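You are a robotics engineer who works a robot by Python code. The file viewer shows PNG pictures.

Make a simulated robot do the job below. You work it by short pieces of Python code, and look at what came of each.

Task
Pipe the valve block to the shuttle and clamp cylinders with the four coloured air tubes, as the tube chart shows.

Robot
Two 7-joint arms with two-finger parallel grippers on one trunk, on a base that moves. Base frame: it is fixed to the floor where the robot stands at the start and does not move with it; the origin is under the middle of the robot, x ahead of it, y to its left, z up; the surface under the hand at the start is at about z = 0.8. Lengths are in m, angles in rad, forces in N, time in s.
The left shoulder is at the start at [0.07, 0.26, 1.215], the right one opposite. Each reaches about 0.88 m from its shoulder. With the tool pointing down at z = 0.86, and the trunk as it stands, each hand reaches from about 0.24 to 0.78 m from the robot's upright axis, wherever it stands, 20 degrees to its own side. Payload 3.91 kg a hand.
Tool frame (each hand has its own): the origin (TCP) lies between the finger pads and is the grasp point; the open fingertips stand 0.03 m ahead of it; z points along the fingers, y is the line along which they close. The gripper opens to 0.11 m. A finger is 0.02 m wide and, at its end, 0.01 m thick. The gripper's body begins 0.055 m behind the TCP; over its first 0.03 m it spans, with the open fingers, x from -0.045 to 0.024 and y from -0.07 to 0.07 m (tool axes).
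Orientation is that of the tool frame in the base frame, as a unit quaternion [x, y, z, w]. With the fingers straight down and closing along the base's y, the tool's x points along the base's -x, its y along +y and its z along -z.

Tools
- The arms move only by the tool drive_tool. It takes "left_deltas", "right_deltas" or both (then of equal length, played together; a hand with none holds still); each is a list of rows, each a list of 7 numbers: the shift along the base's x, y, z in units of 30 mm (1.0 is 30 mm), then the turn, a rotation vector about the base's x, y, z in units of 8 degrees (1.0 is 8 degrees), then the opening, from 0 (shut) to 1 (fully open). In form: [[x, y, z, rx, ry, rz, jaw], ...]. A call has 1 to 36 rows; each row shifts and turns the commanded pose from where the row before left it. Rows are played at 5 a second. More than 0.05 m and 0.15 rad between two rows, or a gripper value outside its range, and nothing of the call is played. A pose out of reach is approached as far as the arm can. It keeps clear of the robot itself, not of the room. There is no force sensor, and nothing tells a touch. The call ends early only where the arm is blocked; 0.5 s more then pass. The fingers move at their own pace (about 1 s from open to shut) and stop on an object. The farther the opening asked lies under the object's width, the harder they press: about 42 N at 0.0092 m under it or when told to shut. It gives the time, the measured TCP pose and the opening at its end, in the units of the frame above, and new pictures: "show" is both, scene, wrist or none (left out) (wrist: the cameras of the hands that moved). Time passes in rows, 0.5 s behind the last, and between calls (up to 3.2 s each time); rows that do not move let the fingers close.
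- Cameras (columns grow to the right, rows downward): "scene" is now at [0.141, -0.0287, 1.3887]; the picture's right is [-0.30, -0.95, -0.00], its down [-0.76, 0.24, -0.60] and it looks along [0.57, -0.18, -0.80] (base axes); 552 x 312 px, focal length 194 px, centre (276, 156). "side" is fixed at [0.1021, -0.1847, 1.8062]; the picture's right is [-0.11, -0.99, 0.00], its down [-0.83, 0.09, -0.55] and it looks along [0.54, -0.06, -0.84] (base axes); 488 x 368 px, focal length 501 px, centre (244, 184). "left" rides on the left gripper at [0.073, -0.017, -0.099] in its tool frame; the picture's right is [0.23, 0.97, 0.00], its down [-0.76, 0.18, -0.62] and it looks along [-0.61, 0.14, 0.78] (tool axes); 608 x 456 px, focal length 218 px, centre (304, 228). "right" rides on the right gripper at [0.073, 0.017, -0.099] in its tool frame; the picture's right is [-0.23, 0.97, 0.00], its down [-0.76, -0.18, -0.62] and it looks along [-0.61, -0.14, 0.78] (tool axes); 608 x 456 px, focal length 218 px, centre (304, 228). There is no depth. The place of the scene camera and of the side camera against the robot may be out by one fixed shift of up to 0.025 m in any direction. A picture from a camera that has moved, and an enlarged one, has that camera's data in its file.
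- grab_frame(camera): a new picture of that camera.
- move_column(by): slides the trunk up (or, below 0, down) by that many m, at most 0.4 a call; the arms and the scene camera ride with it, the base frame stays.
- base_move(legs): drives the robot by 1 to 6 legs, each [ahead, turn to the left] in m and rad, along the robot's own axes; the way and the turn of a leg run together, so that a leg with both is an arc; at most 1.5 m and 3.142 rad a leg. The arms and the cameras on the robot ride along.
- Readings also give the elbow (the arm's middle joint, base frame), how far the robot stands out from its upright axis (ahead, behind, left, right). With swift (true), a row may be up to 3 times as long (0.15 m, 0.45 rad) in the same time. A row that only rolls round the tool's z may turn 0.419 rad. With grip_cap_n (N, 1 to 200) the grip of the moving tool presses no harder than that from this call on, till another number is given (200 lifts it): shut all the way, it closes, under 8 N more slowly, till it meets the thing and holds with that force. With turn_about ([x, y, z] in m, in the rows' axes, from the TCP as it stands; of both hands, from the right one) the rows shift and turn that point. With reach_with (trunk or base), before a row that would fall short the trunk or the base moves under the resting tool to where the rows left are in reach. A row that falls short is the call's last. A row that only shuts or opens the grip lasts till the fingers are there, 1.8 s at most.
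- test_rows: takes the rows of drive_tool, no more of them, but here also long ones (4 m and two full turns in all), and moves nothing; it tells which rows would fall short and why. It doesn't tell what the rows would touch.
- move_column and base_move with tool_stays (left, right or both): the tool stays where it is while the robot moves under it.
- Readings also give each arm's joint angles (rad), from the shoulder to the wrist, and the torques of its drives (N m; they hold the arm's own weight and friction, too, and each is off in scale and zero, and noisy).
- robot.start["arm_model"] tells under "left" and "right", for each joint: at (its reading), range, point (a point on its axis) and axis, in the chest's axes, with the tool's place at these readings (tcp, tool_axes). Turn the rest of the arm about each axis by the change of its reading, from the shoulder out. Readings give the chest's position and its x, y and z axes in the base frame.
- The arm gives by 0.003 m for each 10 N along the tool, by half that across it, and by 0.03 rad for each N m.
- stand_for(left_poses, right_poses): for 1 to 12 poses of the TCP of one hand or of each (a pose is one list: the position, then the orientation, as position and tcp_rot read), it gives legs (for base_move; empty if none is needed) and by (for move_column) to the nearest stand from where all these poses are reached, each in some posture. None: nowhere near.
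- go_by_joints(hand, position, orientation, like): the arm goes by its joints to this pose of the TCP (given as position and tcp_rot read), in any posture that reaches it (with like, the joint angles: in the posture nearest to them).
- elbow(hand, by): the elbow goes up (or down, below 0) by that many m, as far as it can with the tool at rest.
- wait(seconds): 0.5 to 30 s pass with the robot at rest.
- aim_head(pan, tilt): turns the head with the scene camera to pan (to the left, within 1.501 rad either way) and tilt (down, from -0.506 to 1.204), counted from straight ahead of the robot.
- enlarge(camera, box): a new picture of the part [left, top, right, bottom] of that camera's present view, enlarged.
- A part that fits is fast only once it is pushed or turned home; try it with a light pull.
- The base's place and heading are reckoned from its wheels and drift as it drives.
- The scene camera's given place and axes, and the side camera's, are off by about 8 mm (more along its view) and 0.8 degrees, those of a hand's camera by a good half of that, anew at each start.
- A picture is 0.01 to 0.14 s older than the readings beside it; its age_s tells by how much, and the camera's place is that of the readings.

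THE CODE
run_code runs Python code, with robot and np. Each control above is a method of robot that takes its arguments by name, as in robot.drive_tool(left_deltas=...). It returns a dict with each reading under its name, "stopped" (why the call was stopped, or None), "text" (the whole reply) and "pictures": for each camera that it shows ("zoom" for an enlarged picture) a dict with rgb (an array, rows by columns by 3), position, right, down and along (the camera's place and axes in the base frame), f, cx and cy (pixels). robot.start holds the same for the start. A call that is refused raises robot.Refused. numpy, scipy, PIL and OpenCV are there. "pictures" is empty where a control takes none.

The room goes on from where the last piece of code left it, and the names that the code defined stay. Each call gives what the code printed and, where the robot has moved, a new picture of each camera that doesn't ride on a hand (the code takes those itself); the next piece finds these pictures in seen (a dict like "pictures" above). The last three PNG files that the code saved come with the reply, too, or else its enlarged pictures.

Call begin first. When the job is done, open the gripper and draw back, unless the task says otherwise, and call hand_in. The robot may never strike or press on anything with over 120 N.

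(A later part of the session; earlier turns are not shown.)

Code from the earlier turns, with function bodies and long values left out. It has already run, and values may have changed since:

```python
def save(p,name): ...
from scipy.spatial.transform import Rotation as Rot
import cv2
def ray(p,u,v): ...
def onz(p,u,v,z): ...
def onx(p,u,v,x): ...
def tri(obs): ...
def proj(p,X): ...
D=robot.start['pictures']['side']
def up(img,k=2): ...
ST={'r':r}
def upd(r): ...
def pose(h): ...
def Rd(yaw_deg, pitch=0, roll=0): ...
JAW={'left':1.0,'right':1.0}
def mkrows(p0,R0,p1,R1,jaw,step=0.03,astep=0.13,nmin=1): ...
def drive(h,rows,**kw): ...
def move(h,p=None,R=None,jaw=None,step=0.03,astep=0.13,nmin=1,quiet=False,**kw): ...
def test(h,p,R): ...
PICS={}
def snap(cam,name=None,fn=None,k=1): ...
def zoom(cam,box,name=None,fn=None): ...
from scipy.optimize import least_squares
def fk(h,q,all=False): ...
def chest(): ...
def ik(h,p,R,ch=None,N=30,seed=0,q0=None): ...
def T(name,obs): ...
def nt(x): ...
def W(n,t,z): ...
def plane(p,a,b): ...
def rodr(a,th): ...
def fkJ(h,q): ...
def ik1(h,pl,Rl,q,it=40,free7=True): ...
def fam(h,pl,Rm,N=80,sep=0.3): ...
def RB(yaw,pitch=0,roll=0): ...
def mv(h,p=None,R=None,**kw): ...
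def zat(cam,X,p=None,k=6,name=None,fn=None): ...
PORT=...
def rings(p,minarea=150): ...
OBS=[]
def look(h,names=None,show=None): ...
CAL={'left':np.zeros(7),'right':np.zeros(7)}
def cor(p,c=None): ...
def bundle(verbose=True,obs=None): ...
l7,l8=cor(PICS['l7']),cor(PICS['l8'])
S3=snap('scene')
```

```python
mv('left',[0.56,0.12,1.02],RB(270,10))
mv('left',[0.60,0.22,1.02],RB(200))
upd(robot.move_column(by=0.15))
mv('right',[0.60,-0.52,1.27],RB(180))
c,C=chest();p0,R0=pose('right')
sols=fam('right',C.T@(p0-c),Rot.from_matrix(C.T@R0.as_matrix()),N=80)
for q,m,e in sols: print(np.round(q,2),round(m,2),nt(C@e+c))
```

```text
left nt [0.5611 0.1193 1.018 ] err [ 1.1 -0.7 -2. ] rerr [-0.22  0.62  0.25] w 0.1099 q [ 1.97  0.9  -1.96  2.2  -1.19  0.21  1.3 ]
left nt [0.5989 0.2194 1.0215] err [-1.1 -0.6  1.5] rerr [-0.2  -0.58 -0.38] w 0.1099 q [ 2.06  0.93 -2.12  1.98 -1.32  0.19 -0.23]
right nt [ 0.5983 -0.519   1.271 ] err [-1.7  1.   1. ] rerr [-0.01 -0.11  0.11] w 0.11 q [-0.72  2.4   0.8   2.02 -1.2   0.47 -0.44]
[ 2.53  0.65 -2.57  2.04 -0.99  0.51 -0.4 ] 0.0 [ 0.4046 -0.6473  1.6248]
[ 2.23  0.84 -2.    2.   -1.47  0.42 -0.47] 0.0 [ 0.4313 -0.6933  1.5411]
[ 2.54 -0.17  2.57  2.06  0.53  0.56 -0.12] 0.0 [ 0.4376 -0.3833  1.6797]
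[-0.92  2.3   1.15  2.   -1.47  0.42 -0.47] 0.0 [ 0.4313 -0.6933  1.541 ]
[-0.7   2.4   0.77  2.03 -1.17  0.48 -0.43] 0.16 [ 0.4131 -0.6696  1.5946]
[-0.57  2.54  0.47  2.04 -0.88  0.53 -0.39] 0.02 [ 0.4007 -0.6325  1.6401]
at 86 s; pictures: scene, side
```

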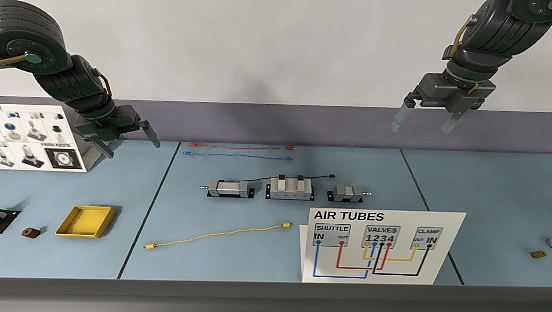

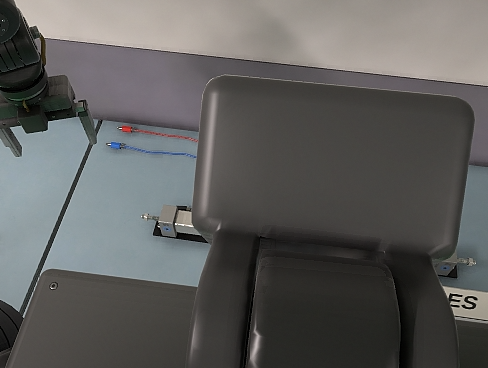

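```python
mv('right',[0.48,-0.78,1.29],RB(150))
c,C=chest();p0,R0=pose('right');q=np.array(ST['r']['right_joint angles'])
like=[q[0]+np.pi,np.pi-q[1],q[2]-np.pi,*q[3:]]
print(like)
for s in np.linspace(0,1,5):
    P,Rt,pts,J=fkJ('right',q+(np.array(like)-q)*s);print(nt(C@P+c),nt(C@pts[3]+c))
try:
    r=upd(robot.go_by_joints(hand='right',position=p0.tolist(),orientation=R0.as_quat().tolist(),like=[float(x) for x in like]));print(r['text'])
except robot.Refused as e: print(e)
```

```text
right nt [ 0.4811 -0.7802  1.2909] err [ 1.1 -0.2  0.9] rerr [ 0.53 -0.21 -0.41] w 0.11 q [-0.02  2.2  -0.18  1.82 -1.2   0.56 -0.73]
[np.float64(3.124592653589793), np.float64(0.9425926535897933), np.float64(-3.326592653589793), np.float64(1.824), np.float64(-1.197), np.float64(0.562), np.float64(-0.728)]
[ 0.481  -0.7801  1.2909] [ 0.2407 -0.7412  1.6018]
[ 0.415  -0.771   1.1674] [ 0.155  -0.7999  1.4633]
[ 0.4773 -0.661   1.1024] [ 0.2372 -0.8101  1.3783]
[ 0.5285 -0.6498  1.152 ] [ 0.3206 -0.7857  1.459 ]
[ 0.4811 -0.7801  1.291 ] [ 0.2407 -0.7412  1.6019]
time: 89.7
left_position: [0.6359, 0.0676, 1.1703]
left_tcp_rot: [0.999, 0.05, 0.005, 0.003]
left_width: 0.1099
left_joint angles: [2.058, 0.934, -2.117, 1.983, -1.318, 0.194, -0.236]
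left_joint torques: [23.49, -8.67, 11.41, -1.76, -0.25, 0.02, -0.11]
left_elbow: [0.5043, 0.2628, 1.4866]
right_position: [0.2776, -0.8739, 1.2902]
right_tcp_rot: [0.926, -0.378, -0.001, -0.003]
right_width: 0.11
right_joint angles: [-0.026, 2.231, -0.222, 1.833, -1.136, 0.578, -0.71]
right_joint torques: [11.8, 20.48, 4.5, -1.56, 0.02, -0.01, 0.14]
right_elbow: [0.0566, -0.7735, 1.6114]
trunk travel left (down, up): [-0.895, 0.045]
robot x, y, heading: [0.0884, -0.2021, -0.242]
stands out: [0.557, 0.284, 0.629, 0.687]
chest position: [0.0882, -0.2002, 1.384]
chest axes: [[0.9714, -0.2374, -0.0002], [0.2374, 0.9714, -0.0003], [0.0003, 0.0003, 1.0]]
head pan, tilt: [0.002, 0.901]
at 90 s; pictures: scene, side
```

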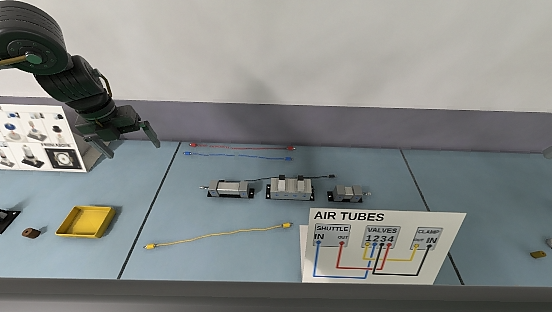

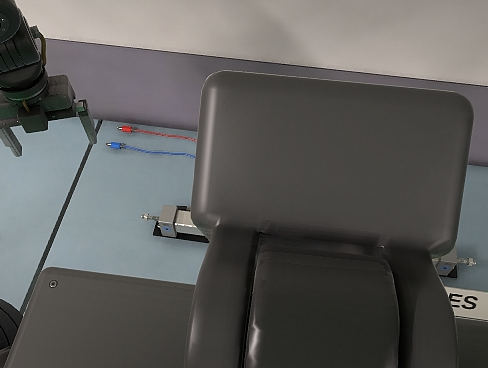

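```python
def gj(h,p,R,like=None):
    try:
        kw={} if like is None else dict(like=[float(x) for x in like])
        r=upd(robot.go_by_joints(hand=h,position=W(*p).tolist(),orientation=R.as_quat().tolist(),**kw));print(h,nt(pose(h)[0]),r[h+'_joint angles']);return True
    except robot.Refused as e: print('refused',e);return False
c,C=chest()
tp=[0.60,-0.55,1.2]
sols=fam('right',C.T@(W(*tp)-c),Rot.from_matrix(C.T@RB(180).as_matrix()),N=80,sep=0.2)
for q,m,e in sols: print(np.round(q,2),round(m,2),nt(C@e+c))
best=max([s for s in sols if s[0][2]<-1],key=lambda s:s[1])
gj('right',tp,RB(180),best[0])
```

```text
[ 2.35  0.77 -2.52  2.03 -1.03  0.33 -0.48] 0.04 [ 0.425  -0.6829  1.5661]
[ 2.18  0.88 -2.21  2.01 -1.29  0.28 -0.52] 0.18 [ 0.4288 -0.7083  1.5185]
[ 2.02  0.94 -1.93  1.99 -1.47  0.24 -0.54] 0.0 [ 0.4341 -0.7193  1.4814]
[ 1.85 -0.38  1.67  1.99  1.47  0.24 -0.03] 0.0 [ 0.5536 -0.3175  1.4815]
[ 2.11 -0.31  2.08  2.03  1.06  0.32 -0.09] 0.09 [ 0.5281 -0.3403  1.5612]
[ 2.38 -0.08  2.57  2.05  0.48  0.4  -0.2 ] 0.0 [ 0.4853 -0.419   1.64  ]
[-1.12  2.2   1.21  1.99 -1.47  0.24 -0.54] 0.0 [ 0.4341 -0.7193  1.4815]
[-0.78  2.37  0.6   2.03 -1.02  0.33 -0.48] 0.19 [ 0.4249 -0.6814  1.5681]
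[-0.66  2.57  0.27  2.05 -0.67  0.38 -0.42] 0.0 [ 0.4273 -0.6306  1.6197]
right [ 0.6006 -0.5501  1.1997] [2.175, 0.885, -2.196, 2.009, -1.293, 0.274, -0.518]
at 95 s; pictures: scene, side
```

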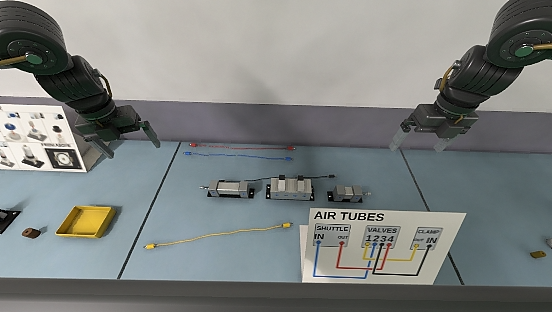

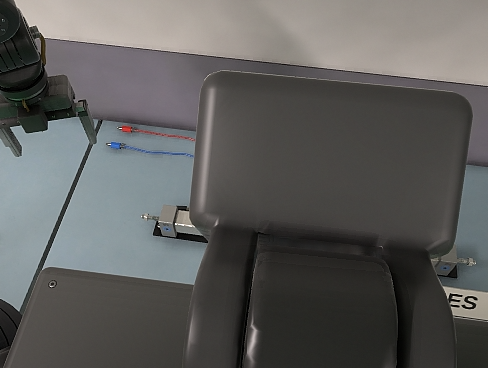

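```python
def segd(p,a,b):
    s=np.clip((p-a)@(b-a)/((b-a)@(b-a)),0,1);return np.linalg.norm(p-a-s*(b-a))
def chartd(x):
    x=nt(x);p=x[[0,2]];dt=max(0,x[1]+0.268,-0.695-x[1])
    d=min(segd(p,np.array([.324,.8]),np.array([.473,1.072])),segd(p,np.array([.50,.8]),np.array([.44,1.0])))
    return np.hypot(d,dt)
def spheres(h,q,ch=None):
    c,C=ch or chest();P,Rt,pts,J=fkJ(h,np.array(q));P=C@P+c;Rt=C@Rt;pts=pts@C.T+c;S=[]
    for s in np.linspace(.3,1,5): S.append(('upper',pts[1]+s*(pts[3]-pts[1]),.065))
    for s in np.linspace(.2,.85,5): S.append(('fore',pts[3]+s*(pts[4]-pts[3]),.05))
    S+=[('j5',pts[4],.068),('j6',pts[5],.06),('j7',pts[6],.045)]
    sg=-1 if h=='left' else 1
    S.append(('cam',P+Rt@[.078,sg*.017,-.108],.028))
    for y in(-.045,0,.045): S.append(('body',P+Rt@[-.01,y,-.085],.036))
    return S
def clear(h,q=None,ch=None):
    if q is None:q=ST['r'][h+'_joint angles']
    S=spheres(h,q,ch)
    a=min((chartd(x)-r,n) for n,x,r in S);b=min((0.955-nt(x)[0]-r,n) for n,x,r in S)
    return 'chart %.3f %s wall %.3f %s'%(*a,*b)
def plan(h,p,R,dz=0,q=None):
    c,C=chest();c=c+[0,0,dz]
    q=np.array(ST['r'][h+'_joint angles']) if q is None else q
    sols=[s for s in fam(h,C.T@(W(*p)-c),Rot.from_matrix(C.T@R.as_matrix()),N=40,sep=0.25) if s[0][2]<0 and s[0][1]<1.6]
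    for s in sols: print('  ',np.round(s[0],2),round(s[1],2),clear(h,s[0],(c,C)))
for dz in(-0.15,-0.05):
  print('dz',dz)
  for p,R in[([.585,-.52,.864],RB(180)),([.585,-.3,.864],RB(180)),([.585,-.52,.864],RB(180,10))]:
    print(p);plan('right',p,R,dz)
```

```text
dz -0.15
[0.585, -0.52, 0.864]
   [ 1.66  0.84 -2.12  1.95 -1.09 -0.12 -0.5 ] 0.37 chart 0.053 j6 wall 0.264 cam
   [ 1.27  0.9  -1.51  1.91 -1.47 -0.23 -0.58] 0.0 chart 0.026 upper wall 0.264 cam
[0.585, -0.3, 0.864]
   [ 1.59  0.29 -2.01  1.9  -1.15 -0.12  0.01] 0.32 chart 0.053 j6 wall 0.264 cam
   [ 1.37  0.35 -1.67  1.86 -1.47 -0.22 -0.06] 0.0 chart 0.040 upper wall 0.264 cam
[0.585, -0.52, 0.864]
   [ 1.66  0.77 -2.14  1.81 -1.15  0.1  -0.56] 0.31 chart 0.086 j6 wall 0.246 cam
   [ 1.38  0.83 -1.67  1.76 -1.47 -0.03 -0.63] 0.0 chart 0.043 upper wall 0.246 cam
dz -0.05
[0.585, -0.52, 0.864]
   [ 0.18  0.28 -0.19  1.76  0.78 -2.01  2.56] 0.0 chart -0.036 fore wall 0.264 cam
   [ 1.62  0.62 -2.57  1.77 -0.61 -0.13 -0.5 ] 0.0 chart 0.053 j6 wall 0.264 cam
   [ 1.49  0.73 -2.28  1.76 -0.82 -0.18 -0.6 ] 0.28 chart 0.053 j6 wall 0.264 cam
   [ 0.85  0.81 -1.15  1.66 -1.47 -0.48 -0.85] 0.0 chart 0.026 fore wall 0.264 cam
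   [ 1.22  0.83 -1.8   1.72 -1.12 -0.3  -0.72] 0.35 chart 0.053 j6 wall 0.264 cam
   [ 1.04  0.85 -1.48  1.69 -1.29 -0.38 -0.79] 0.18 chart 0.053 j6 wall 0.264 cam
[0.585, -0.3, 0.864]
   [ 0.17 -0.18 -0.11  1.74 -0.43 -1.96 -2.6 ] 0.05 chart -0.037 fore wall 0.264 cam
   [ 0.18 -0.07 -0.32  1.75 -0.01 -1.95 -2.8 ] 0.06 chart -0.039 fore wall 0.264 cam
   [ 1.62  0.03 -2.57  1.73 -0.58 -0.08  0.06] 0.0 chart 0.053 j6 wall 0.264 cam
   [ 1.42  0.23 -2.14  1.69 -0.98 -0.21 -0.13] 0.43 chart 0.053 j6 wall 0.264 cam
   [ 1.07  0.33 -1.52  1.61 -1.47 -0.48 -0.33] 0.0 chart 0.038 upper wall 0.264 cam
[0.585, -0.52, 0.864]
   [ 1.5   0.66 -2.29  1.62 -0.91  0.05 -0.62] 0.27 chart 0.086 j6 wall 0.246 cam
   [ 1.27  0.75 -1.84  1.56 -1.21 -0.09 -0.75] 0.25 chart 0.086 j6 wall 0.246 cam
   [ 1.03  0.76 -1.4   1.51 -1.47 -0.26 -0.85] 0.0 chart 0.050 upper wall 0.243 j5
at 95 s; pictures: none, as the robot has not moved
```

```python
mv('right',[0.63,-0.55,1.2],RB(90))
upd(robot.move_column(by=-0.10))
PORT['p4']=W(0.617,-0.297,0.842);PORT['clOUT']=W(0.613,-0.45,0.842);PORT['clIN']=W(0.612,-0.52,0.842)
for P_,R_ in[([0.59,-0.55,0.97],RB(90)),([0.59,-0.49,0.96],RB(60)),([0.595,-0.45,0.945],RB(30))]:
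    mv('right',P_,R_);print(clear('right'));look('right',show='a.png')
```

```text
right nt [ 0.6286 -0.5495  1.1998] err [-1.4  0.5 -0.2] rerr [-0.02 -0.16  0.03] w 0.11 q [ 2.13  0.84 -2.17  1.88 -1.3   0.29  0.98]
right nt [ 0.5901 -0.5484  0.9701] err [0.1 1.6 0.1] rerr [-0.02 -0.16  0.03] w 0.11 q [ 1.85  0.9  -2.19  1.98 -1.14 -0.    1.03]
chart 0.039 body wall 0.283 body
  saw []
right nt [ 0.59   -0.4916  0.9592] err [ 0.  -1.6 -0.8] rerr [ 0.04 -0.11  0.05] w 0.11 q [ 1.76  0.79 -2.1   2.02 -1.16 -0.05  1.72]
chart 0.036 cam wall 0.285 body
  saw ['p4:3.7', 'clOUT:10.6']
right nt [ 0.5951 -0.4494  0.9461] err [0.1 0.6 1.1] rerr [ 0.13 -0.1  -0.13] w 0.11 q [ 1.7   0.69 -2.05  2.   -1.16 -0.07  2.33]
chart 0.022 cam wall 0.286 j5
  saw ['p1:10.0']
at 104 s; pictures: scene, side, a.png
```

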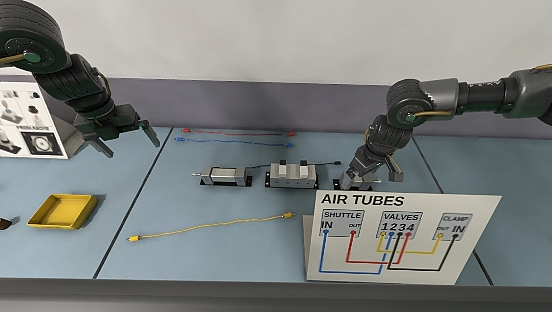

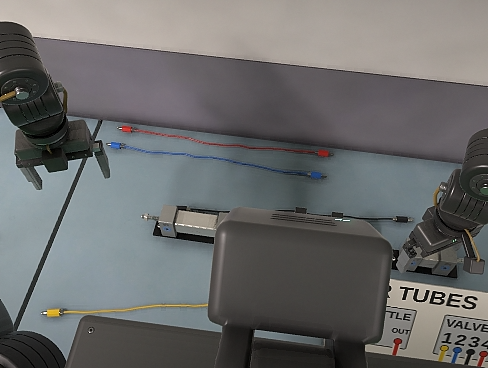

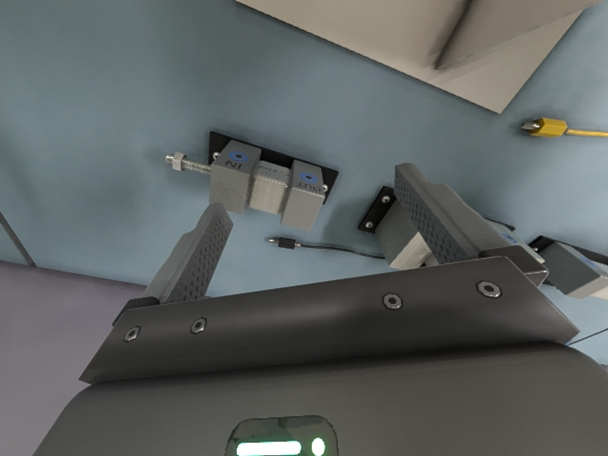

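```python
p=snap('right')
print(proj(p,PORT['clOUT']),proj(p,PORT['clIN']))
print(nt(onz(p,309,178,.842)),nt(onz(p,238,157,.842)))
z=zoom('right',[220,120,321,196],fn='a.png');print([r[:2] for r in rings(z)])
im=z['rgb'].astype(np.float32);b=(im[...,2]-im[...,0])/(im.sum(2)/3+10);save(np.clip(b*255,0,255).astype(np.uint8),'b.png')
```

```text
[297.2571 171.0741] [224.645  149.5222]
[ 0.6167 -0.4367  0.842 ] [ 0.6155 -0.5074  0.842 ]
[(array([531.7814, 346.2113]), ((531.2813720703125, 345.7112731933594), (43.097862243652344, 102.82233428955078), 111.0779800415039)), (array([112.0429, 219.889 ]), ((111.5428695678711, 219.38902282714844), (46.37614440917969, 116.27708435058594), 103.80152893066406))]
at 104 s; pictures: a.png, b.png
```

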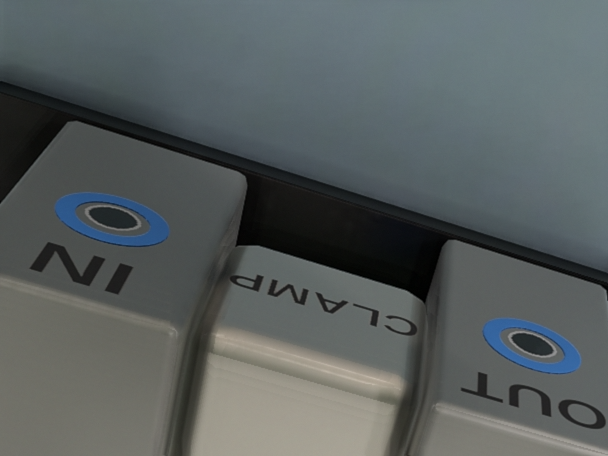

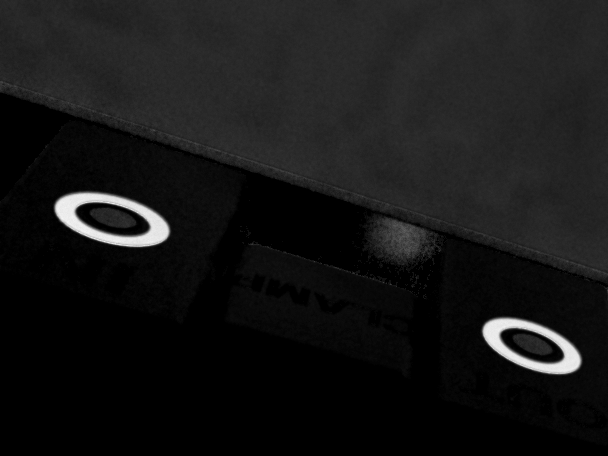

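```python
PORT['clOUT']=W(0.615,-0.437,0.842);PORT['clIN']=W(0.614,-0.507,0.842)
OBS[:]=[o for o in OBS if not(o['h']=='right' and o['n'] in('p1',))]
look('right')
for P_,R_ in[([0.60,-0.52,0.93],RB(10)),([0.60,-0.40,0.93],RB(20)),([0.60,-0.30,0.96],RB(20)),([0.57,-0.20,0.96],RB(40)),([0.56,-0.22,0.96],RB(80,15))]:
    mv('right',P_,R_);print(clear('right'));look('right',show='a.png')
bundle()
```

```text
saw ['p1:10.0', 'clOUT:1.5', 'clIN:1.1']
right nt [ 0.5981 -0.5206  0.9298] err [-1.9 -0.6 -0.2] rerr [0.23 0.11 0.33] w 0.11 q [ 1.64  0.84 -2.06  1.9  -1.14 -0.09  2.43]
chart 0.028 cam wall 0.283 j5
  saw ['p4:12.8', 'clIN:1.9']
right nt [ 0.6009 -0.3979  0.9263] err [ 0.9  2.1 -3.7] rerr [-0.23  0.1  -0.5 ] w 0.11 q [ 1.61  0.55 -2.    1.93 -1.17 -0.11  2.59]
chart 0.033 cam wall 0.277 j5
  saw ['p1:9.4', 'p2:5.8', 'clOUT:2.5', 'clIN:2.0']
right nt [ 0.6007 -0.3027  0.9627] err [ 0.7 -2.7  2.7] rerr [-0.13  0.22  0.07] w 0.11 q [ 1.66  0.31 -1.94  1.9  -1.22 -0.02  2.79]
chart 0.021 cam wall 0.284 j5
  saw ['p2:4.9', 'p3:5.6', 'p4:3.9', 'clOUT:4.5', 'clIN:4.4']
right nt [ 0.5696 -0.2015  0.9605] err [-0.4 -1.5  0.5] rerr [ 0.41 -0.26  0.24] w 0.11 q [ 1.64  0.06 -1.9   1.83 -1.24 -0.02  2.63]
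chart 0.010 cam wall 0.306 upper
  saw ['shOUT:4.4', 'p1:2.6', 'p2:1.2', 'p3:1.9', 'p4:0.8']
right nt [ 0.5614 -0.2175  0.9577] err [ 1.4  2.5 -2.3] rerr [ 0.03 -0.06  0.03] w 0.11 q [ 1.63  0.28 -1.91  2.04 -1.   -0.18  1.88]
chart 0.032 body wall 0.313 upper
  saw ['shOUT:3.8', 'p1:2.5', 'p2:1.1', 'p3:1.4', 'p4:3.3']
shIN [0.6271 0.0769 0.84  ] sd [1.  0.7 1.5]
shOUT [ 0.6229 -0.047   0.842 ] sd [0.3 0.3 0.6]
p1 [ 0.6203 -0.1833  0.842 ] sd [0.4 0.3 0.6]
p2 [ 0.6194 -0.221   0.8421] sd [0.4 0.4 0.7]
p3 [ 0.6185 -0.2589  0.8425] sd [0.4 0.4 0.8]
p4 [ 0.6177 -0.297   0.8425] sd [0.4 0.4 0.8]
clOUT [ 0.6164 -0.4407  0.8416] sd [0.4 0.4 1.1]
clIN [ 0.6146 -0.5082  0.8421] sd [0.6 0.5 1.3]
left [ 1.9 -0.6  6.2] [-0.2   0.05  0.41] -0.0001
right [-2.5 -2.3  4.6] [-0.2   0.02 -0.09] -0.0011
rms 0.47484909581718854
l shIN [0.38 0.47]; l shIN [-0.13 -0.6 ]; l shOUT [ 0.08 -1.23]; l shOUT [-0.5  -0.16]; l p1 [-0.4  -0.15]; l p2 [-0.25 -0.37]; l p3 [-0.34 -0.18]; l shOUT [0.19 0.25]; l p1 [0.42 0.15]; l p2 [ 0.52 -0.08]; l p3 [0.53 0.07]; l shIN [-0.05  0.13]; l shOUT [ 0.63 -0.23]; l p1 [0.65 0.18]; l shOUT [-0.5  0.4]; l p1 [-0.88  0.25]; l p2 [-0.61  0.26]; l shOUT [-0.09  0.06]; l p1 [ 0.01 -0.01]; l p2 [ 0.1  -0.14]; l p3 [0.04 0.28]; l p4 [0.14 0.18]; r p4 [1.07 0.2 ]; r clOUT [0.31 0.06]; r p1 [-0.01 -1.55]; r clOUT [-0.53 -0.66]; r clIN [ 0.05 -0.74]; r p4 [-0.51  1.11]; r clIN [-0.09  1.19]; r p1 [0.34 0.3 ]; r p2 [0.71 0.13]; r clOUT [0.34 0.69]; r clIN [0.4  0.33]; r p2 [-0.92 -0.45]; r p3 [-0.64 -0.49]; r p4 [-0.66 -0.69]; r clOUT [-0.02  0.01]; r clIN [-0.11 -0.52]; r shOUT [0.38 0.19]; r p1 [0.19 0.06]; r p2 [ 0.45 -0.  ]; r p3 [0.47 0.08]; r p4 [ 0.37 -0.06]; r shOUT [-0.97  0.29]; r p1 [-0.74 -0.12]; r p2 [-0.32 -0.02]; r p3 [-0.08  0.21]; r p4 [0.16 0.16];
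at 111 s; pictures: scene, side, a.png
```

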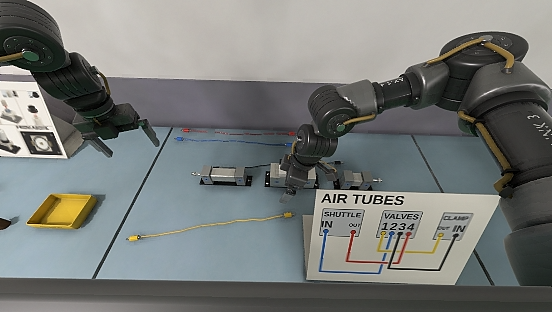

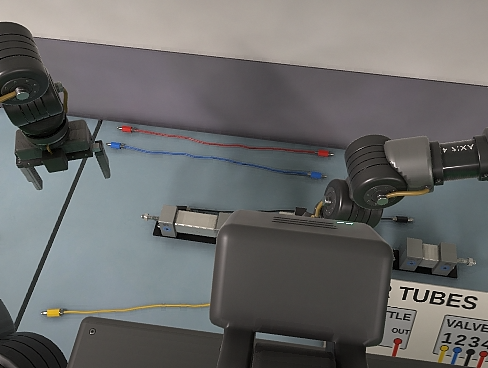

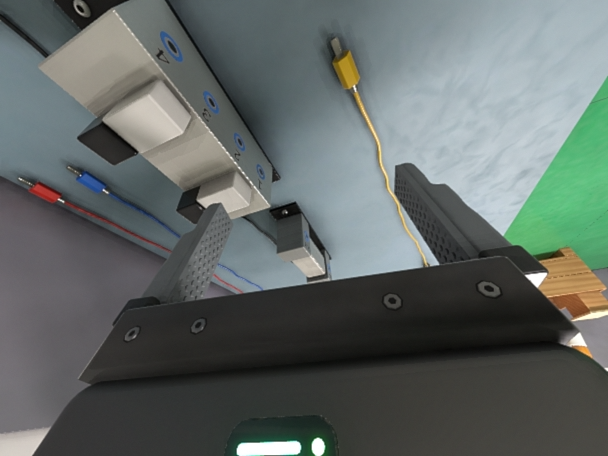

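```python
YAW=-15.2
for n_ in PORT: print(n_,nt(PORT[n_]))
z=zoom('right',[295,28,396,104],'yz',fn='a.png')
# ring radius
for o in OBS[::6]:
    p=cor(o['z']);X=PORT[o['n']];nv=W(1,0,0)
    pts=[]
    for u,v in o['cont'][::5]:
        o_,d=ray(p,u,v);pts.append(o_+d*((X-o_)@nv)/(d@nv))
    pts=nt(np.array(pts));print(o['n'],np.round((pts.max(0)-pts.min(0))*1000,1),end=';')
```

```text
shIN [0.6254 0.09   0.84  ]
shOUT [ 0.6237 -0.034   0.842 ]
p1 [ 0.624  -0.1702  0.842 ]
p2 [ 0.6238 -0.208   0.8421]
p3 [ 0.6238 -0.2459  0.8425]
p4 [ 0.6238 -0.284   0.8425]
clOUT [ 0.6255 -0.4277  0.8416]
clIN [ 0.6251 -0.4952  0.8421]
shIN [ 0.  16.8 17. ];p3 [ 0.  16.2 16.1];shOUT [ 0.  16.3 16.5];p1 [ 0.  16.4 16.6];p1 [ 0.  16.2 16.1];p2 [ 0.  16.9 16.8];clOUT [ 0.  16.8 17.2];p4 [ 0.  16.7 16.8];
at 111 s; pictures: a.png
```

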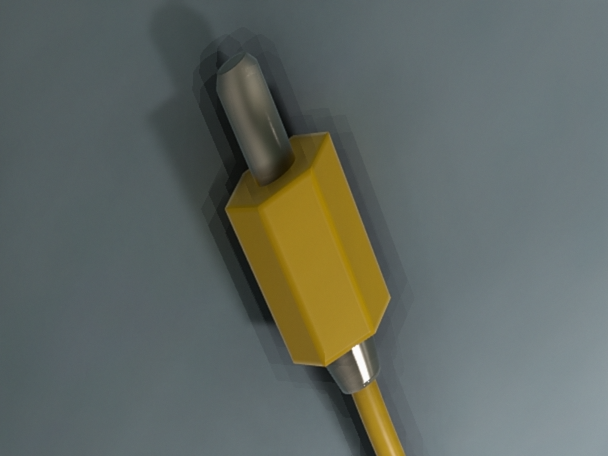

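```python
z=cor(PICS['yz']);print(nt(z['position']))
for zc in(0.808,0.809):
    a=onz(z,226,208,zc);b=onz(z,330,132,zc);c_=onz(z,294,363,zc);d=onz(z,391,298,zc)
    print('across',np.linalg.norm(a-b),np.linalg.norm(c_-d),'len',np.linalg.norm(a-c_),np.linalg.norm(b-d),'centre',nt((a+b+c_+d)/4))
    tip=onz(z,233,63,zc);print('stem',np.linalg.norm(tip-(a+b)/2),'dia',np.linalg.norm(onz(z,228,120,zc)-onz(z,272,100,zc)), nt(tip))
    print('boot',np.linalg.norm(onz(z,364,385,zc)-(c_+d)/2),'tube',np.linalg.norm(onz(z,365,430,zc)-onz(z,390,420,zc)))
    for zt in(2*zc-0.8,): print('top',nt(onz(z,260,208,zt)),nt(onz(z,313,170,zt)))
```

```text
[ 0.5355 -0.2973  1.0302]
across 0.015921844816160147 0.015897511229427216 len 0.023855509174239696 0.02376769787112407 centre [ 0.5145 -0.2127  0.808 ]
stem 0.013925671789688971 dia 0.006120046897780645 [ 0.5195 -0.238   0.808 ]
boot 0.009068691989128339 tube 0.004046066752567178
top [ 0.5207 -0.2238  0.816 ] [ 0.5129 -0.2252  0.816 ]
across 0.015850180430166116 0.015825956369155316 len 0.023748135284009843 0.023660719220465618 centre [ 0.5146 -0.2131  0.809 ]
stem 0.013862992198857251 dia 0.006092500504240952 [ 0.5196 -0.2383  0.809 ]
boot 0.009027873713942676 tube 0.00402785536482526
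top [ 0.5208 -0.2245  0.818 ] [ 0.5131 -0.2259  0.818 ]
at 111 s; pictures: none, as the robot has not moved
```

```python
def precheck(h,p,R):
    c,C=chest();p0,R0=pose(h);q=np.array(ST['r'][h+'_joint angles']);p1=p0 if p is None else W(*p);R1=R0 if R is None else R
    rv=(R1*R0.inv()).as_rotvec();n=max(2,int(np.linalg.norm(p1-p0)/0.025),int(np.linalg.norm(rv)/0.2));worst=(9,'');ww=(9,'')
    for s in np.linspace(0,1,n+1)[1:]:
        q2,_=ik1(h,C.T@(p0+s*(p1-p0)-c),C.T@(Rot.from_rotvec(rv*s)*R0).as_matrix(),q,free7=False)
        if q2 is None: print('  (own IK fails at %.2f)'%s);break
        q=q2;S=spheres(h,q)
        worst=min(worst,min((chartd(x)-r,nm) for nm,x,r in S));ww=min(ww,min((0.958-nt(x)[0]-r,nm) for nm,x,r in S))
    return worst,ww
def go(h,p=None,R=None,lim=0.015,**kw):
    a,b=precheck(h,p,R)
    if a[0]<lim or b[0]<lim: raise RuntimeError('too close: chart %s wall %s'%(a,b))
    r=mv(h,p,R,**kw)
    if min(a[0],b[0])<0.05: print('   ',clear(h))
    return r
def cmask(p,col):
    im=p['rgb'].astype(np.float32);r,g,b=im[...,0],im[...,1],im[...,2];s=im.sum(2)/3+10
    if col=='y': m=((r-b)/s>0.6)&((g-b)/s>0.4)
    if col=='r': m=((r-g)/s>0.7)
    if col=='b': m=((b-r)/s>0.75)
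    if col=='k': m=im.max(2)<62
    return m.astype(np.uint8)
def hexpts(cn,ax,roll=0):
    ax=ax/np.linalg.norm(ax);u=np.cross([0,0,1],ax);u/=np.linalg.norm(u);v=np.cross(ax,u)
    return np.array([cn+ax*s*0.012+0.008*(u*np.cos(a)+v*np.sin(a)) for s in(-1,1) for a in np.arange(6)*np.pi/3+roll])
def circ(cn,ax,r,n=24):
    ax=ax/np.linalg.norm(ax);u=np.cross([0,0,1],ax);u/=np.linalg.norm(u);v=np.cross(ax,u)
    return np.array([cn+r*(u*np.cos(a)+v*np.sin(a)) for a in np.arange(n)*2*np.pi/n])
def P2(p,X): return np.array([proj(p,x) for x in X])
def poly(img,uv,col,k=1,hull=False):
    uv=((uv*k-0.5)*16).astype(np.int32)
    if hull: uv=cv2.convexHull(uv)
    cv2.polylines(img,[uv],True,col,1,cv2.LINE_AA,4)
def drawplug(img,p,cn,ax,roll=0,k=1,col=(255,0,255)):
    poly(img,P2(p,hexpts(cn,ax,roll)),col,k,True)
    poly(img,P2(p,np.r_[circ(cn+ax*0.012,ax,.003),circ(cn+ax*0.0245,ax,.003),circ(cn+ax*0.026,ax,.0018)]),(0,255,0),k,True)
def axis(yaw,pit=0): 
    a=np.radians(yaw+YAW);b=np.radians(pit);return np.array([np.cos(a)*np.cos(b),np.sin(a)*np.cos(b),np.sin(b)])
ZP=0.8075
def findplug(h,col,guess,yaw,k=4,fn='a.png',z=None):
    p=snap(h);pc=cor(p);X=W(guess[0],guess[1],ZP)
    m=cv2.morphologyEx(cmask(p,col),cv2.MORPH_OPEN,np.ones((5,5),np.uint8));n,lab,stt,cen=cv2.connectedComponentsWithStats(m)
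    if n>1:
        e=proj(pc,X);i=1+np.argmin([np.linalg.norm(c-e)+(1e3 if s[4]<40 or s[4]>5000 else 0) for c,s in zip(cen[1:],stt[1:])])
        X2=onz(pc,*(cen[i]+.5),ZP)
        if np.linalg.norm(X2-X)<0.03:X=X2
    z=cor(zat(h,X,pc,k));m=cv2.morphologyEx(cmask(z,col),cv2.MORPH_OPEN,np.ones((5,5),np.uint8))
    cs=[c for c in cv2.findContours(m,cv2.RETR_EXTERNAL,cv2.CHAIN_APPROX_NONE)[0] if cv2.contourArea(c)>500];e=proj(z,X)
    c=max(cs,key=lambda c:cv2.pointPolygonTest(c,(float(e[0]),float(e[1])),True))[:,0,:][::3]+0.5
    def res(x):
        hl=cv2.convexHull(P2(z,hexpts(np.array([x[0]/1000,x[1]/1000,ZP]),axis(x[2]))).astype(np.float32))
        return np.array([cv2.pointPolygonTest(hl,(float(a),float(b)),True) for a,b in c])
    s=least_squares(res,[X[0]*1000,X[1]*1000,yaw if abs(yaw)>1 else 1],diff_step=1e-4,loss='soft_l1',f_scale=1.5)
    cn=np.array([s.x[0]/1000,s.x[1]/1000,ZP]);img=z['rgb'].copy();drawplug(img,z,cn,axis(s.x[2]));save(img,fn)
    print(col,'plug',nt(cn),'yaw',round(s.x[2],1),'res px',round(np.median(np.abs(s.fun)),2))
    return nt(cn),s.x[2]
go('right',[0.60,-0.30,0.98],RB(90))
go('left',[0.50,0.26,0.95],RB(250))
go('left',[0.415,0.275,0.89],RB(280),jaw=0.45)
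c_,y_=findplug('left','y',[0.415,0.275],100)
snap('left',fn='b.png')
```

```text
right nt [ 0.6019 -0.3005  0.981 ] err [ 1.9 -0.5  1. ] rerr [ 0.02  0.16 -0.07] w 0.11 q [ 1.76  0.33 -2.    1.97 -1.17  0.03  1.64]
    chart 0.048 body wall 0.273 body
left nt [0.4983 0.2609 0.949 ] err [-1.7  0.9 -1. ] rerr [ 0.2   0.11 -0.03] w 0.1099 q [ 1.79  1.15 -2.16  2.18 -1.2  -0.14  0.6 ]
left nt [0.4136 0.2742 0.89  ] err [-1.4 -0.8 -0. ] rerr [-0.32  0.01 -0.23] w 0.0502 q [ 1.64  1.33 -2.22  2.31 -1.1  -0.37  1.03]
y plug [0.4176 0.2786 0.8075] yaw 100.6 res px 1.63
at 116 s; pictures: scene, side, a.png, b.png
```

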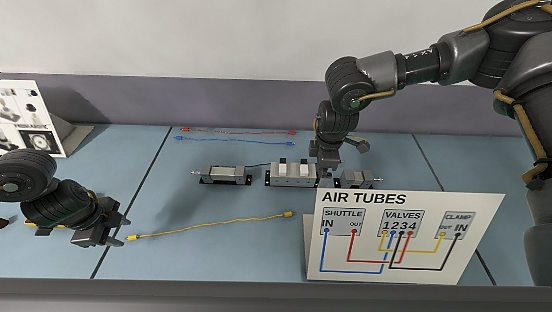

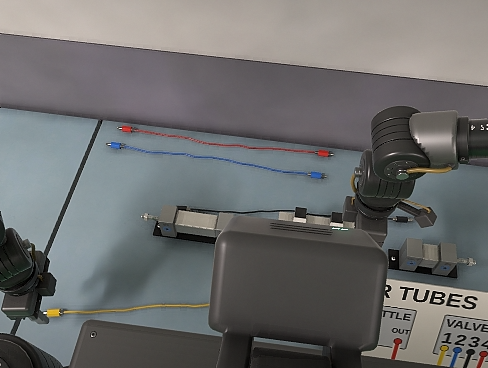

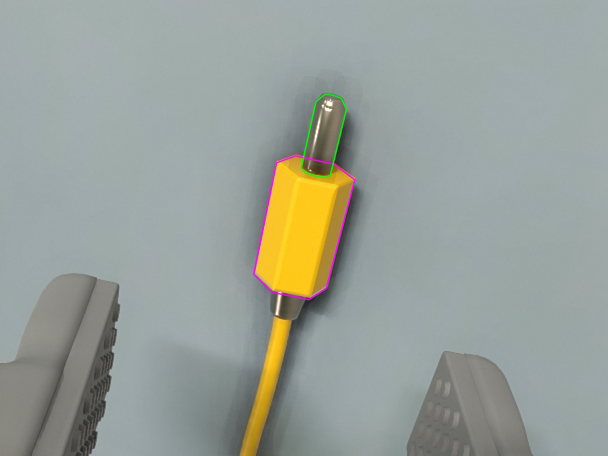

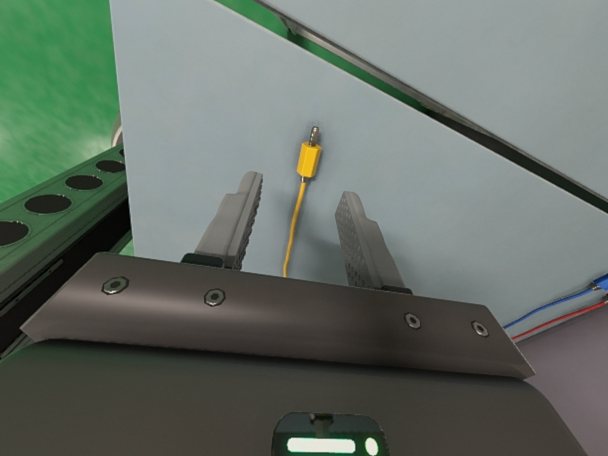

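```python
def toolcam(p):
    P_,R_=p['tool'];q=cor(p);Ri=R_.inv()
    q=dict(q);q.update(position=Ri.apply(q['position']-P_),right=Ri.apply(q['right']),down=Ri.apply(q['down']),along=Ri.apply(q['along']));return q
def onax(p,u,v,i,val):
    o,d=ray(p,u,v);return o+d*(val-o[i])/d[i]
z=zoom('left',[220,150,372,264],'fz');save(up(z['rgb']),'a.png');tc=toolcam(z);print(tc['position'])
img=z['rgb'].copy()
w=ST['r']['left_width']/2
for s in(-1,1): poly(img,P2(tc,[[.01,s*w,-.02],[.01,s*w,.03],[-.01,s*w,.03],[-.01,s*w,-.02]]),(255,0,0))
save(up(img),'a.png')
```

```text
[ 0.0698 -0.0156 -0.0937]
at 116 s; pictures: a.png
```

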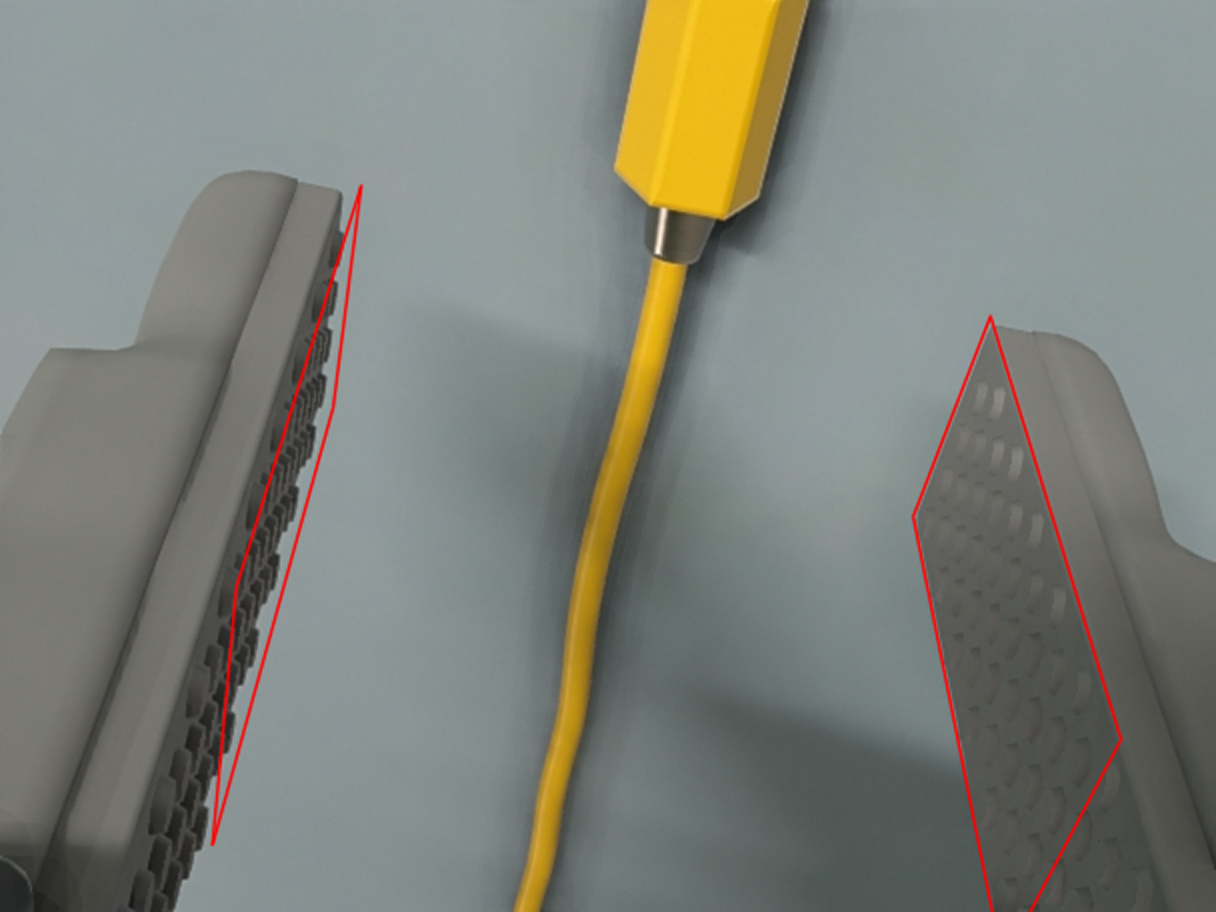

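```python
def settle(h,p,R,n=1):
    for i in range(n):
        p1,R1=pose(h)
        if np.linalg.norm(nt(p1)-p)<0.0009 and (R1*R.inv()).magnitude()<0.006: break
        mv(h,p,R)
def grip(h,j,cap=None,n=1):
    JAW[h]=j;kw={} if cap is None else dict(grip_cap_n=cap)
    r=drive(h,[[0,0,0,0,0,0,j]]*n,**kw);print(h,'width',r[h+'_width'],nt(pose(h)[0]));return r
def pick(h,c,yaw,zt=0.8315,back=0.001,op=0.3):
    g=np.array(c)-nt(axis(yaw))*back;R=RB(yaw+180)
    go(h,[g[0],g[1],0.86],R,jaw=op)
    go(h,[g[0],g[1],zt],R,step=0.012);settle(h,np.array([g[0],g[1],zt]),R)
pick('left',c_,y_)
zoom('left',[220,150,372,264],fn='a.png')
grip('left',0,cap=40,n=3)
zoom('left',[220,150,372,264],fn='b.png')
```

```text
left nt [0.4197 0.2775 0.8611] err [ 2.  -0.1  1.1] rerr [ 0.24 -0.09 -0.06] w 0.033 q [ 1.54  1.29 -2.23  2.22 -1.   -0.41  0.98]
left nt [0.4187 0.2778 0.8307] err [ 0.9  0.2 -0.8] rerr [-0.   -0.    0.26] w 0.033 q [ 1.37  1.26 -2.17  2.14 -0.89 -0.44  0.9 ]
left nt [0.4167 0.2764 0.8301] err [-1.1 -1.2 -1.4] rerr [-0.   -0.    0.26] w 0.033 q [ 1.37  1.26 -2.17  2.14 -0.9  -0.45  0.9 ]
left width 0.0145 [0.4169 0.2765 0.83  ]
at 120 s; pictures: scene, side, a.png, b.png
```

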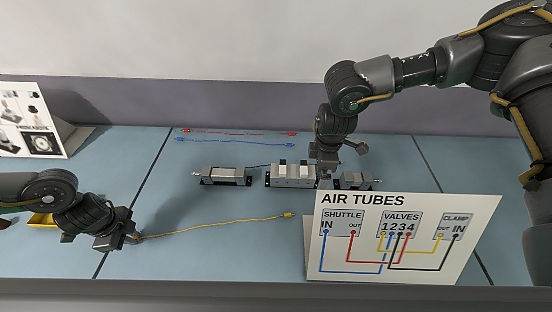

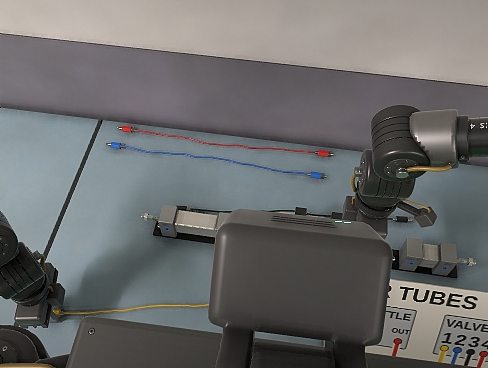

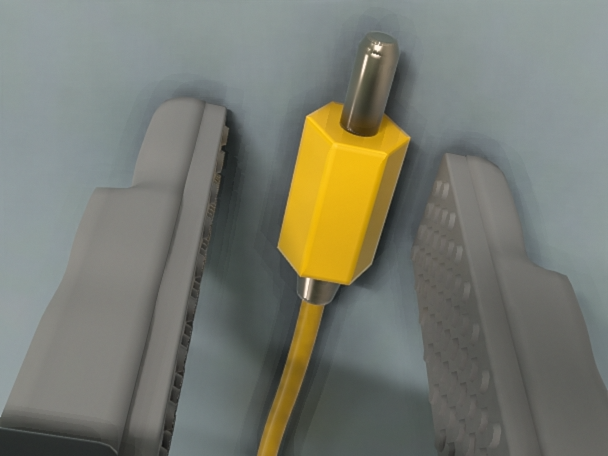

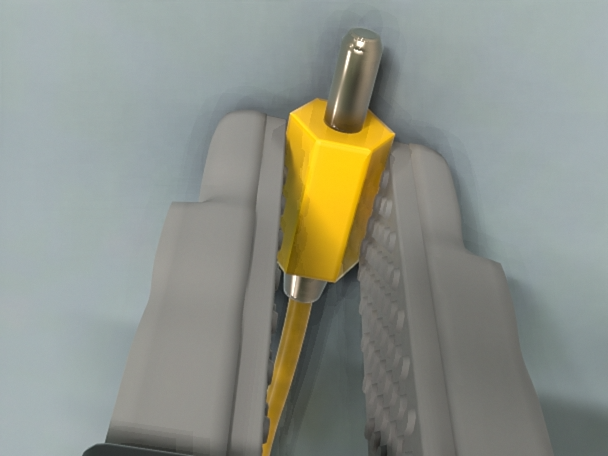

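```python
go('right',[0.60,-0.30,0.94],RB(60))
p=snap('right');uv=proj(cor(p),PORT['p4']);box=[uv[0]-50,uv[1]-38,uv[0]+51,uv[1]+38]
def step(h,d,rv=(0,0,0),n=1,**kw):
    return drive(h,[list(W(*d)/n/0.03)+list(W(*rv)/n/8)+[JAW[h]]]*n,**kw)
z0=cor(zoom('right',box));P0=nt(pose('right')[0]);cmd=np.zeros(3)
def fkpos(h):
    c,C=chest();return nt(C@fkJ(h,np.array(ST['r'][h+'_joint angles']))[0]+c)
F0=fkpos('right')
def ringat(z): 
    return min(rings(z),key=lambda r:np.linalg.norm(r[0]-[304,228]))[0]
u0=ringat(z0);X0=onz(z0,*u0,0.842)
for d in[(0,0,0),(.001,0,0),(.001,0,0),(0,.001,0),(0,.001,0),(-.0005,0,0),(-.0005,0,0),(0,-.0005,0),(0,-.0005,0),(-.001,-.001,0),(0,0,0)]:
    step('right',d);cmd+=d;z=zoom('right',box)
    true=-nt(onz(z0,*ringat(z),0.842)-X0)
    print('cmd',cmd*1000,'seen',np.round(true*1000,2)[:2],'read',np.round((nt(pose('right')[0])-P0)*1000,1),'fk',np.round((fkpos('right')-F0)*1000,1),ST['r']['chest position'])
```

```text
right nt [ 0.6005 -0.3005  0.9406] err [ 0.5 -0.5  0.6] rerr [-0.06 -0.15 -0.13] w 0.11 q [ 1.65  0.33 -1.98  1.92 -1.18 -0.06  2.12]
    chart 0.049 cam wall 0.275 body
cmd [0. 0. 0.] seen [0.08 0.01] read [ 0.  -0.1  0.1] fk [ 0.  -0.2 -0.1] [0.0882, -0.1983, 1.2803]
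cmd [1. 0. 0.] seen [1.23 0.14] read [1.2 1.  0. ] fk [ 1.1 -0.2 -0.1] [0.0882, -0.1982, 1.2803]
cmd [2. 0. 0.] seen [1.63 0.8 ] read [ 2.6  2.4 -0.5] fk [ 1.6  1.  -0.9] [0.0882, -0.1982, 1.2803]
cmd [2. 1. 0.] seen [1.82 1.78] read [ 1.9  3.3 -0.1] fk [ 2.1  1.3 -0.9] [0.0882, -0.1982, 1.2803]
cmd [2. 2. 0.] seen [1.78 2.88] read [2.9 3.6 0.9] fk [ 2.1  3.3 -0.9] [0.0882, -0.1983, 1.2803]
cmd [1.5 2.  0. ] seen [1.8 3. ] read [2.8 3.7 0.9] fk [ 2.1  3.4 -0.9] [0.0882, -0.1982, 1.2803]
cmd [1. 2. 0.] seen [1.03 3.08] read [ 0.4  4.3 -0.7] fk [ 1.   3.5 -0.9] [0.0882, -0.1982, 1.2803]
cmd [1.  1.5 0. ] seen [1.08 2.33] read [ 0.8  3.3 -0.9] fk [ 1.2  2.8 -0.8] [0.0882, -0.1982, 1.2803]
cmd [1. 1. 0.] seen [1.46 1.62] read [1.3 2.9 0.2] fk [ 1.1  1.3 -0.4] [0.0882, -0.1982, 1.2803]
cmd [0. 0. 0.] seen [0.49 0.42] read [ 0.9  1.2 -0.2] fk [ 0.3 -2.4 -0.9] [0.0874, -0.2009, 1.2809]
cmd [0. 0. 0.] seen [0.49 0.61] read [ 0.9  1.3 -0.2] fk [ 0.2 -2.3 -1. ] [0.0875, -0.2009, 1.2808]
at 127 s; pictures: scene, side, 265_zoom.png, 267_zoom.png, 269_zoom.png
```

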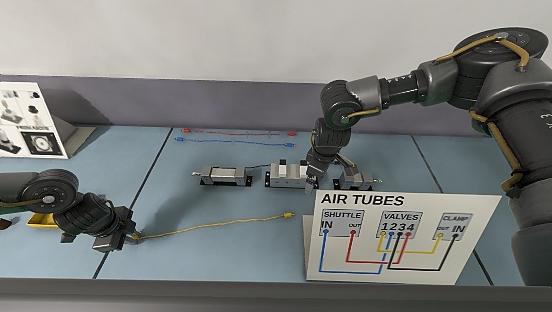

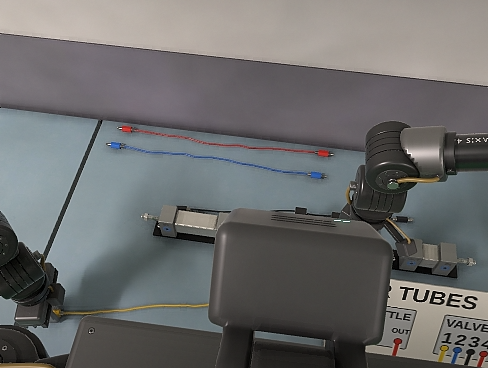

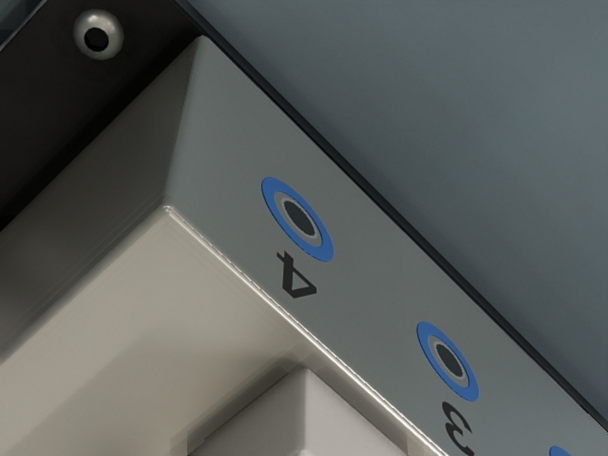

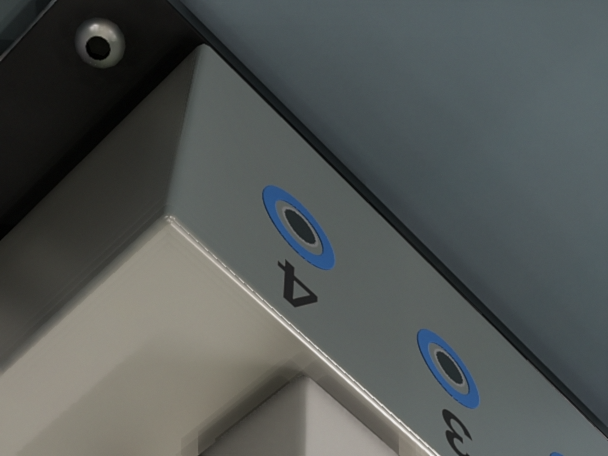

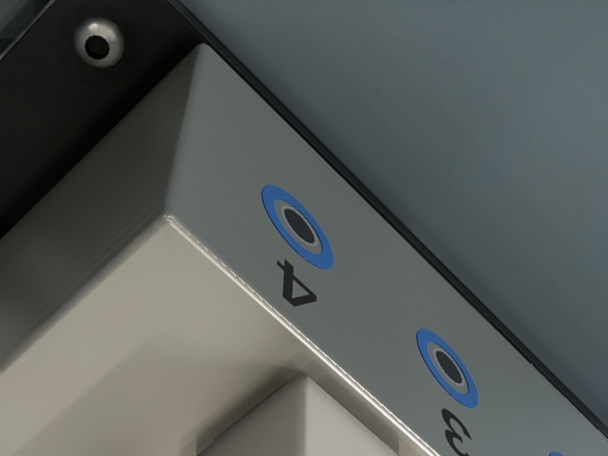

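```python
go('right',[0.61,-0.28,0.99],RB(90))
go('left',[0.417,0.277,0.85],None)
go('left',[0.47,0.39,0.85],RB(275),step=0.015)
go('right',[0.58,-0.14,0.96],RB(95),jaw=0.45)
snap('right',fn='b.png',k=2)
```

```text
right nt [ 0.6086 -0.2798  0.9899] err [-1.4  0.2 -0.1] rerr [-0.02 -0.16  0.25] w 0.11 q [ 1.78  0.28 -1.98  1.93 -1.18  0.07  1.64]
left nt [0.417  0.2782 0.8523] err [-0.   1.2  2.3]  w 0.0145 q [ 1.43  1.29 -2.15  2.19 -0.97 -0.43  0.94]
left nt [0.4711 0.3893 0.848 ] err [ 1.1 -0.7 -2. ] rerr [-0.23  0.1  -0.1 ] w 0.0145 q [ 1.45  1.36 -2.08  1.79 -0.96 -0.15  0.45]
right nt [ 0.5793 -0.1402  0.9592] err [-0.7 -0.2 -0.8] rerr [ 0.1   0.23 -0.26] w 0.0492 q [ 1.68 -0.08 -1.94  1.69 -1.18  0.07  1.7 ]
at 133 s; pictures: scene, side, b.png
```

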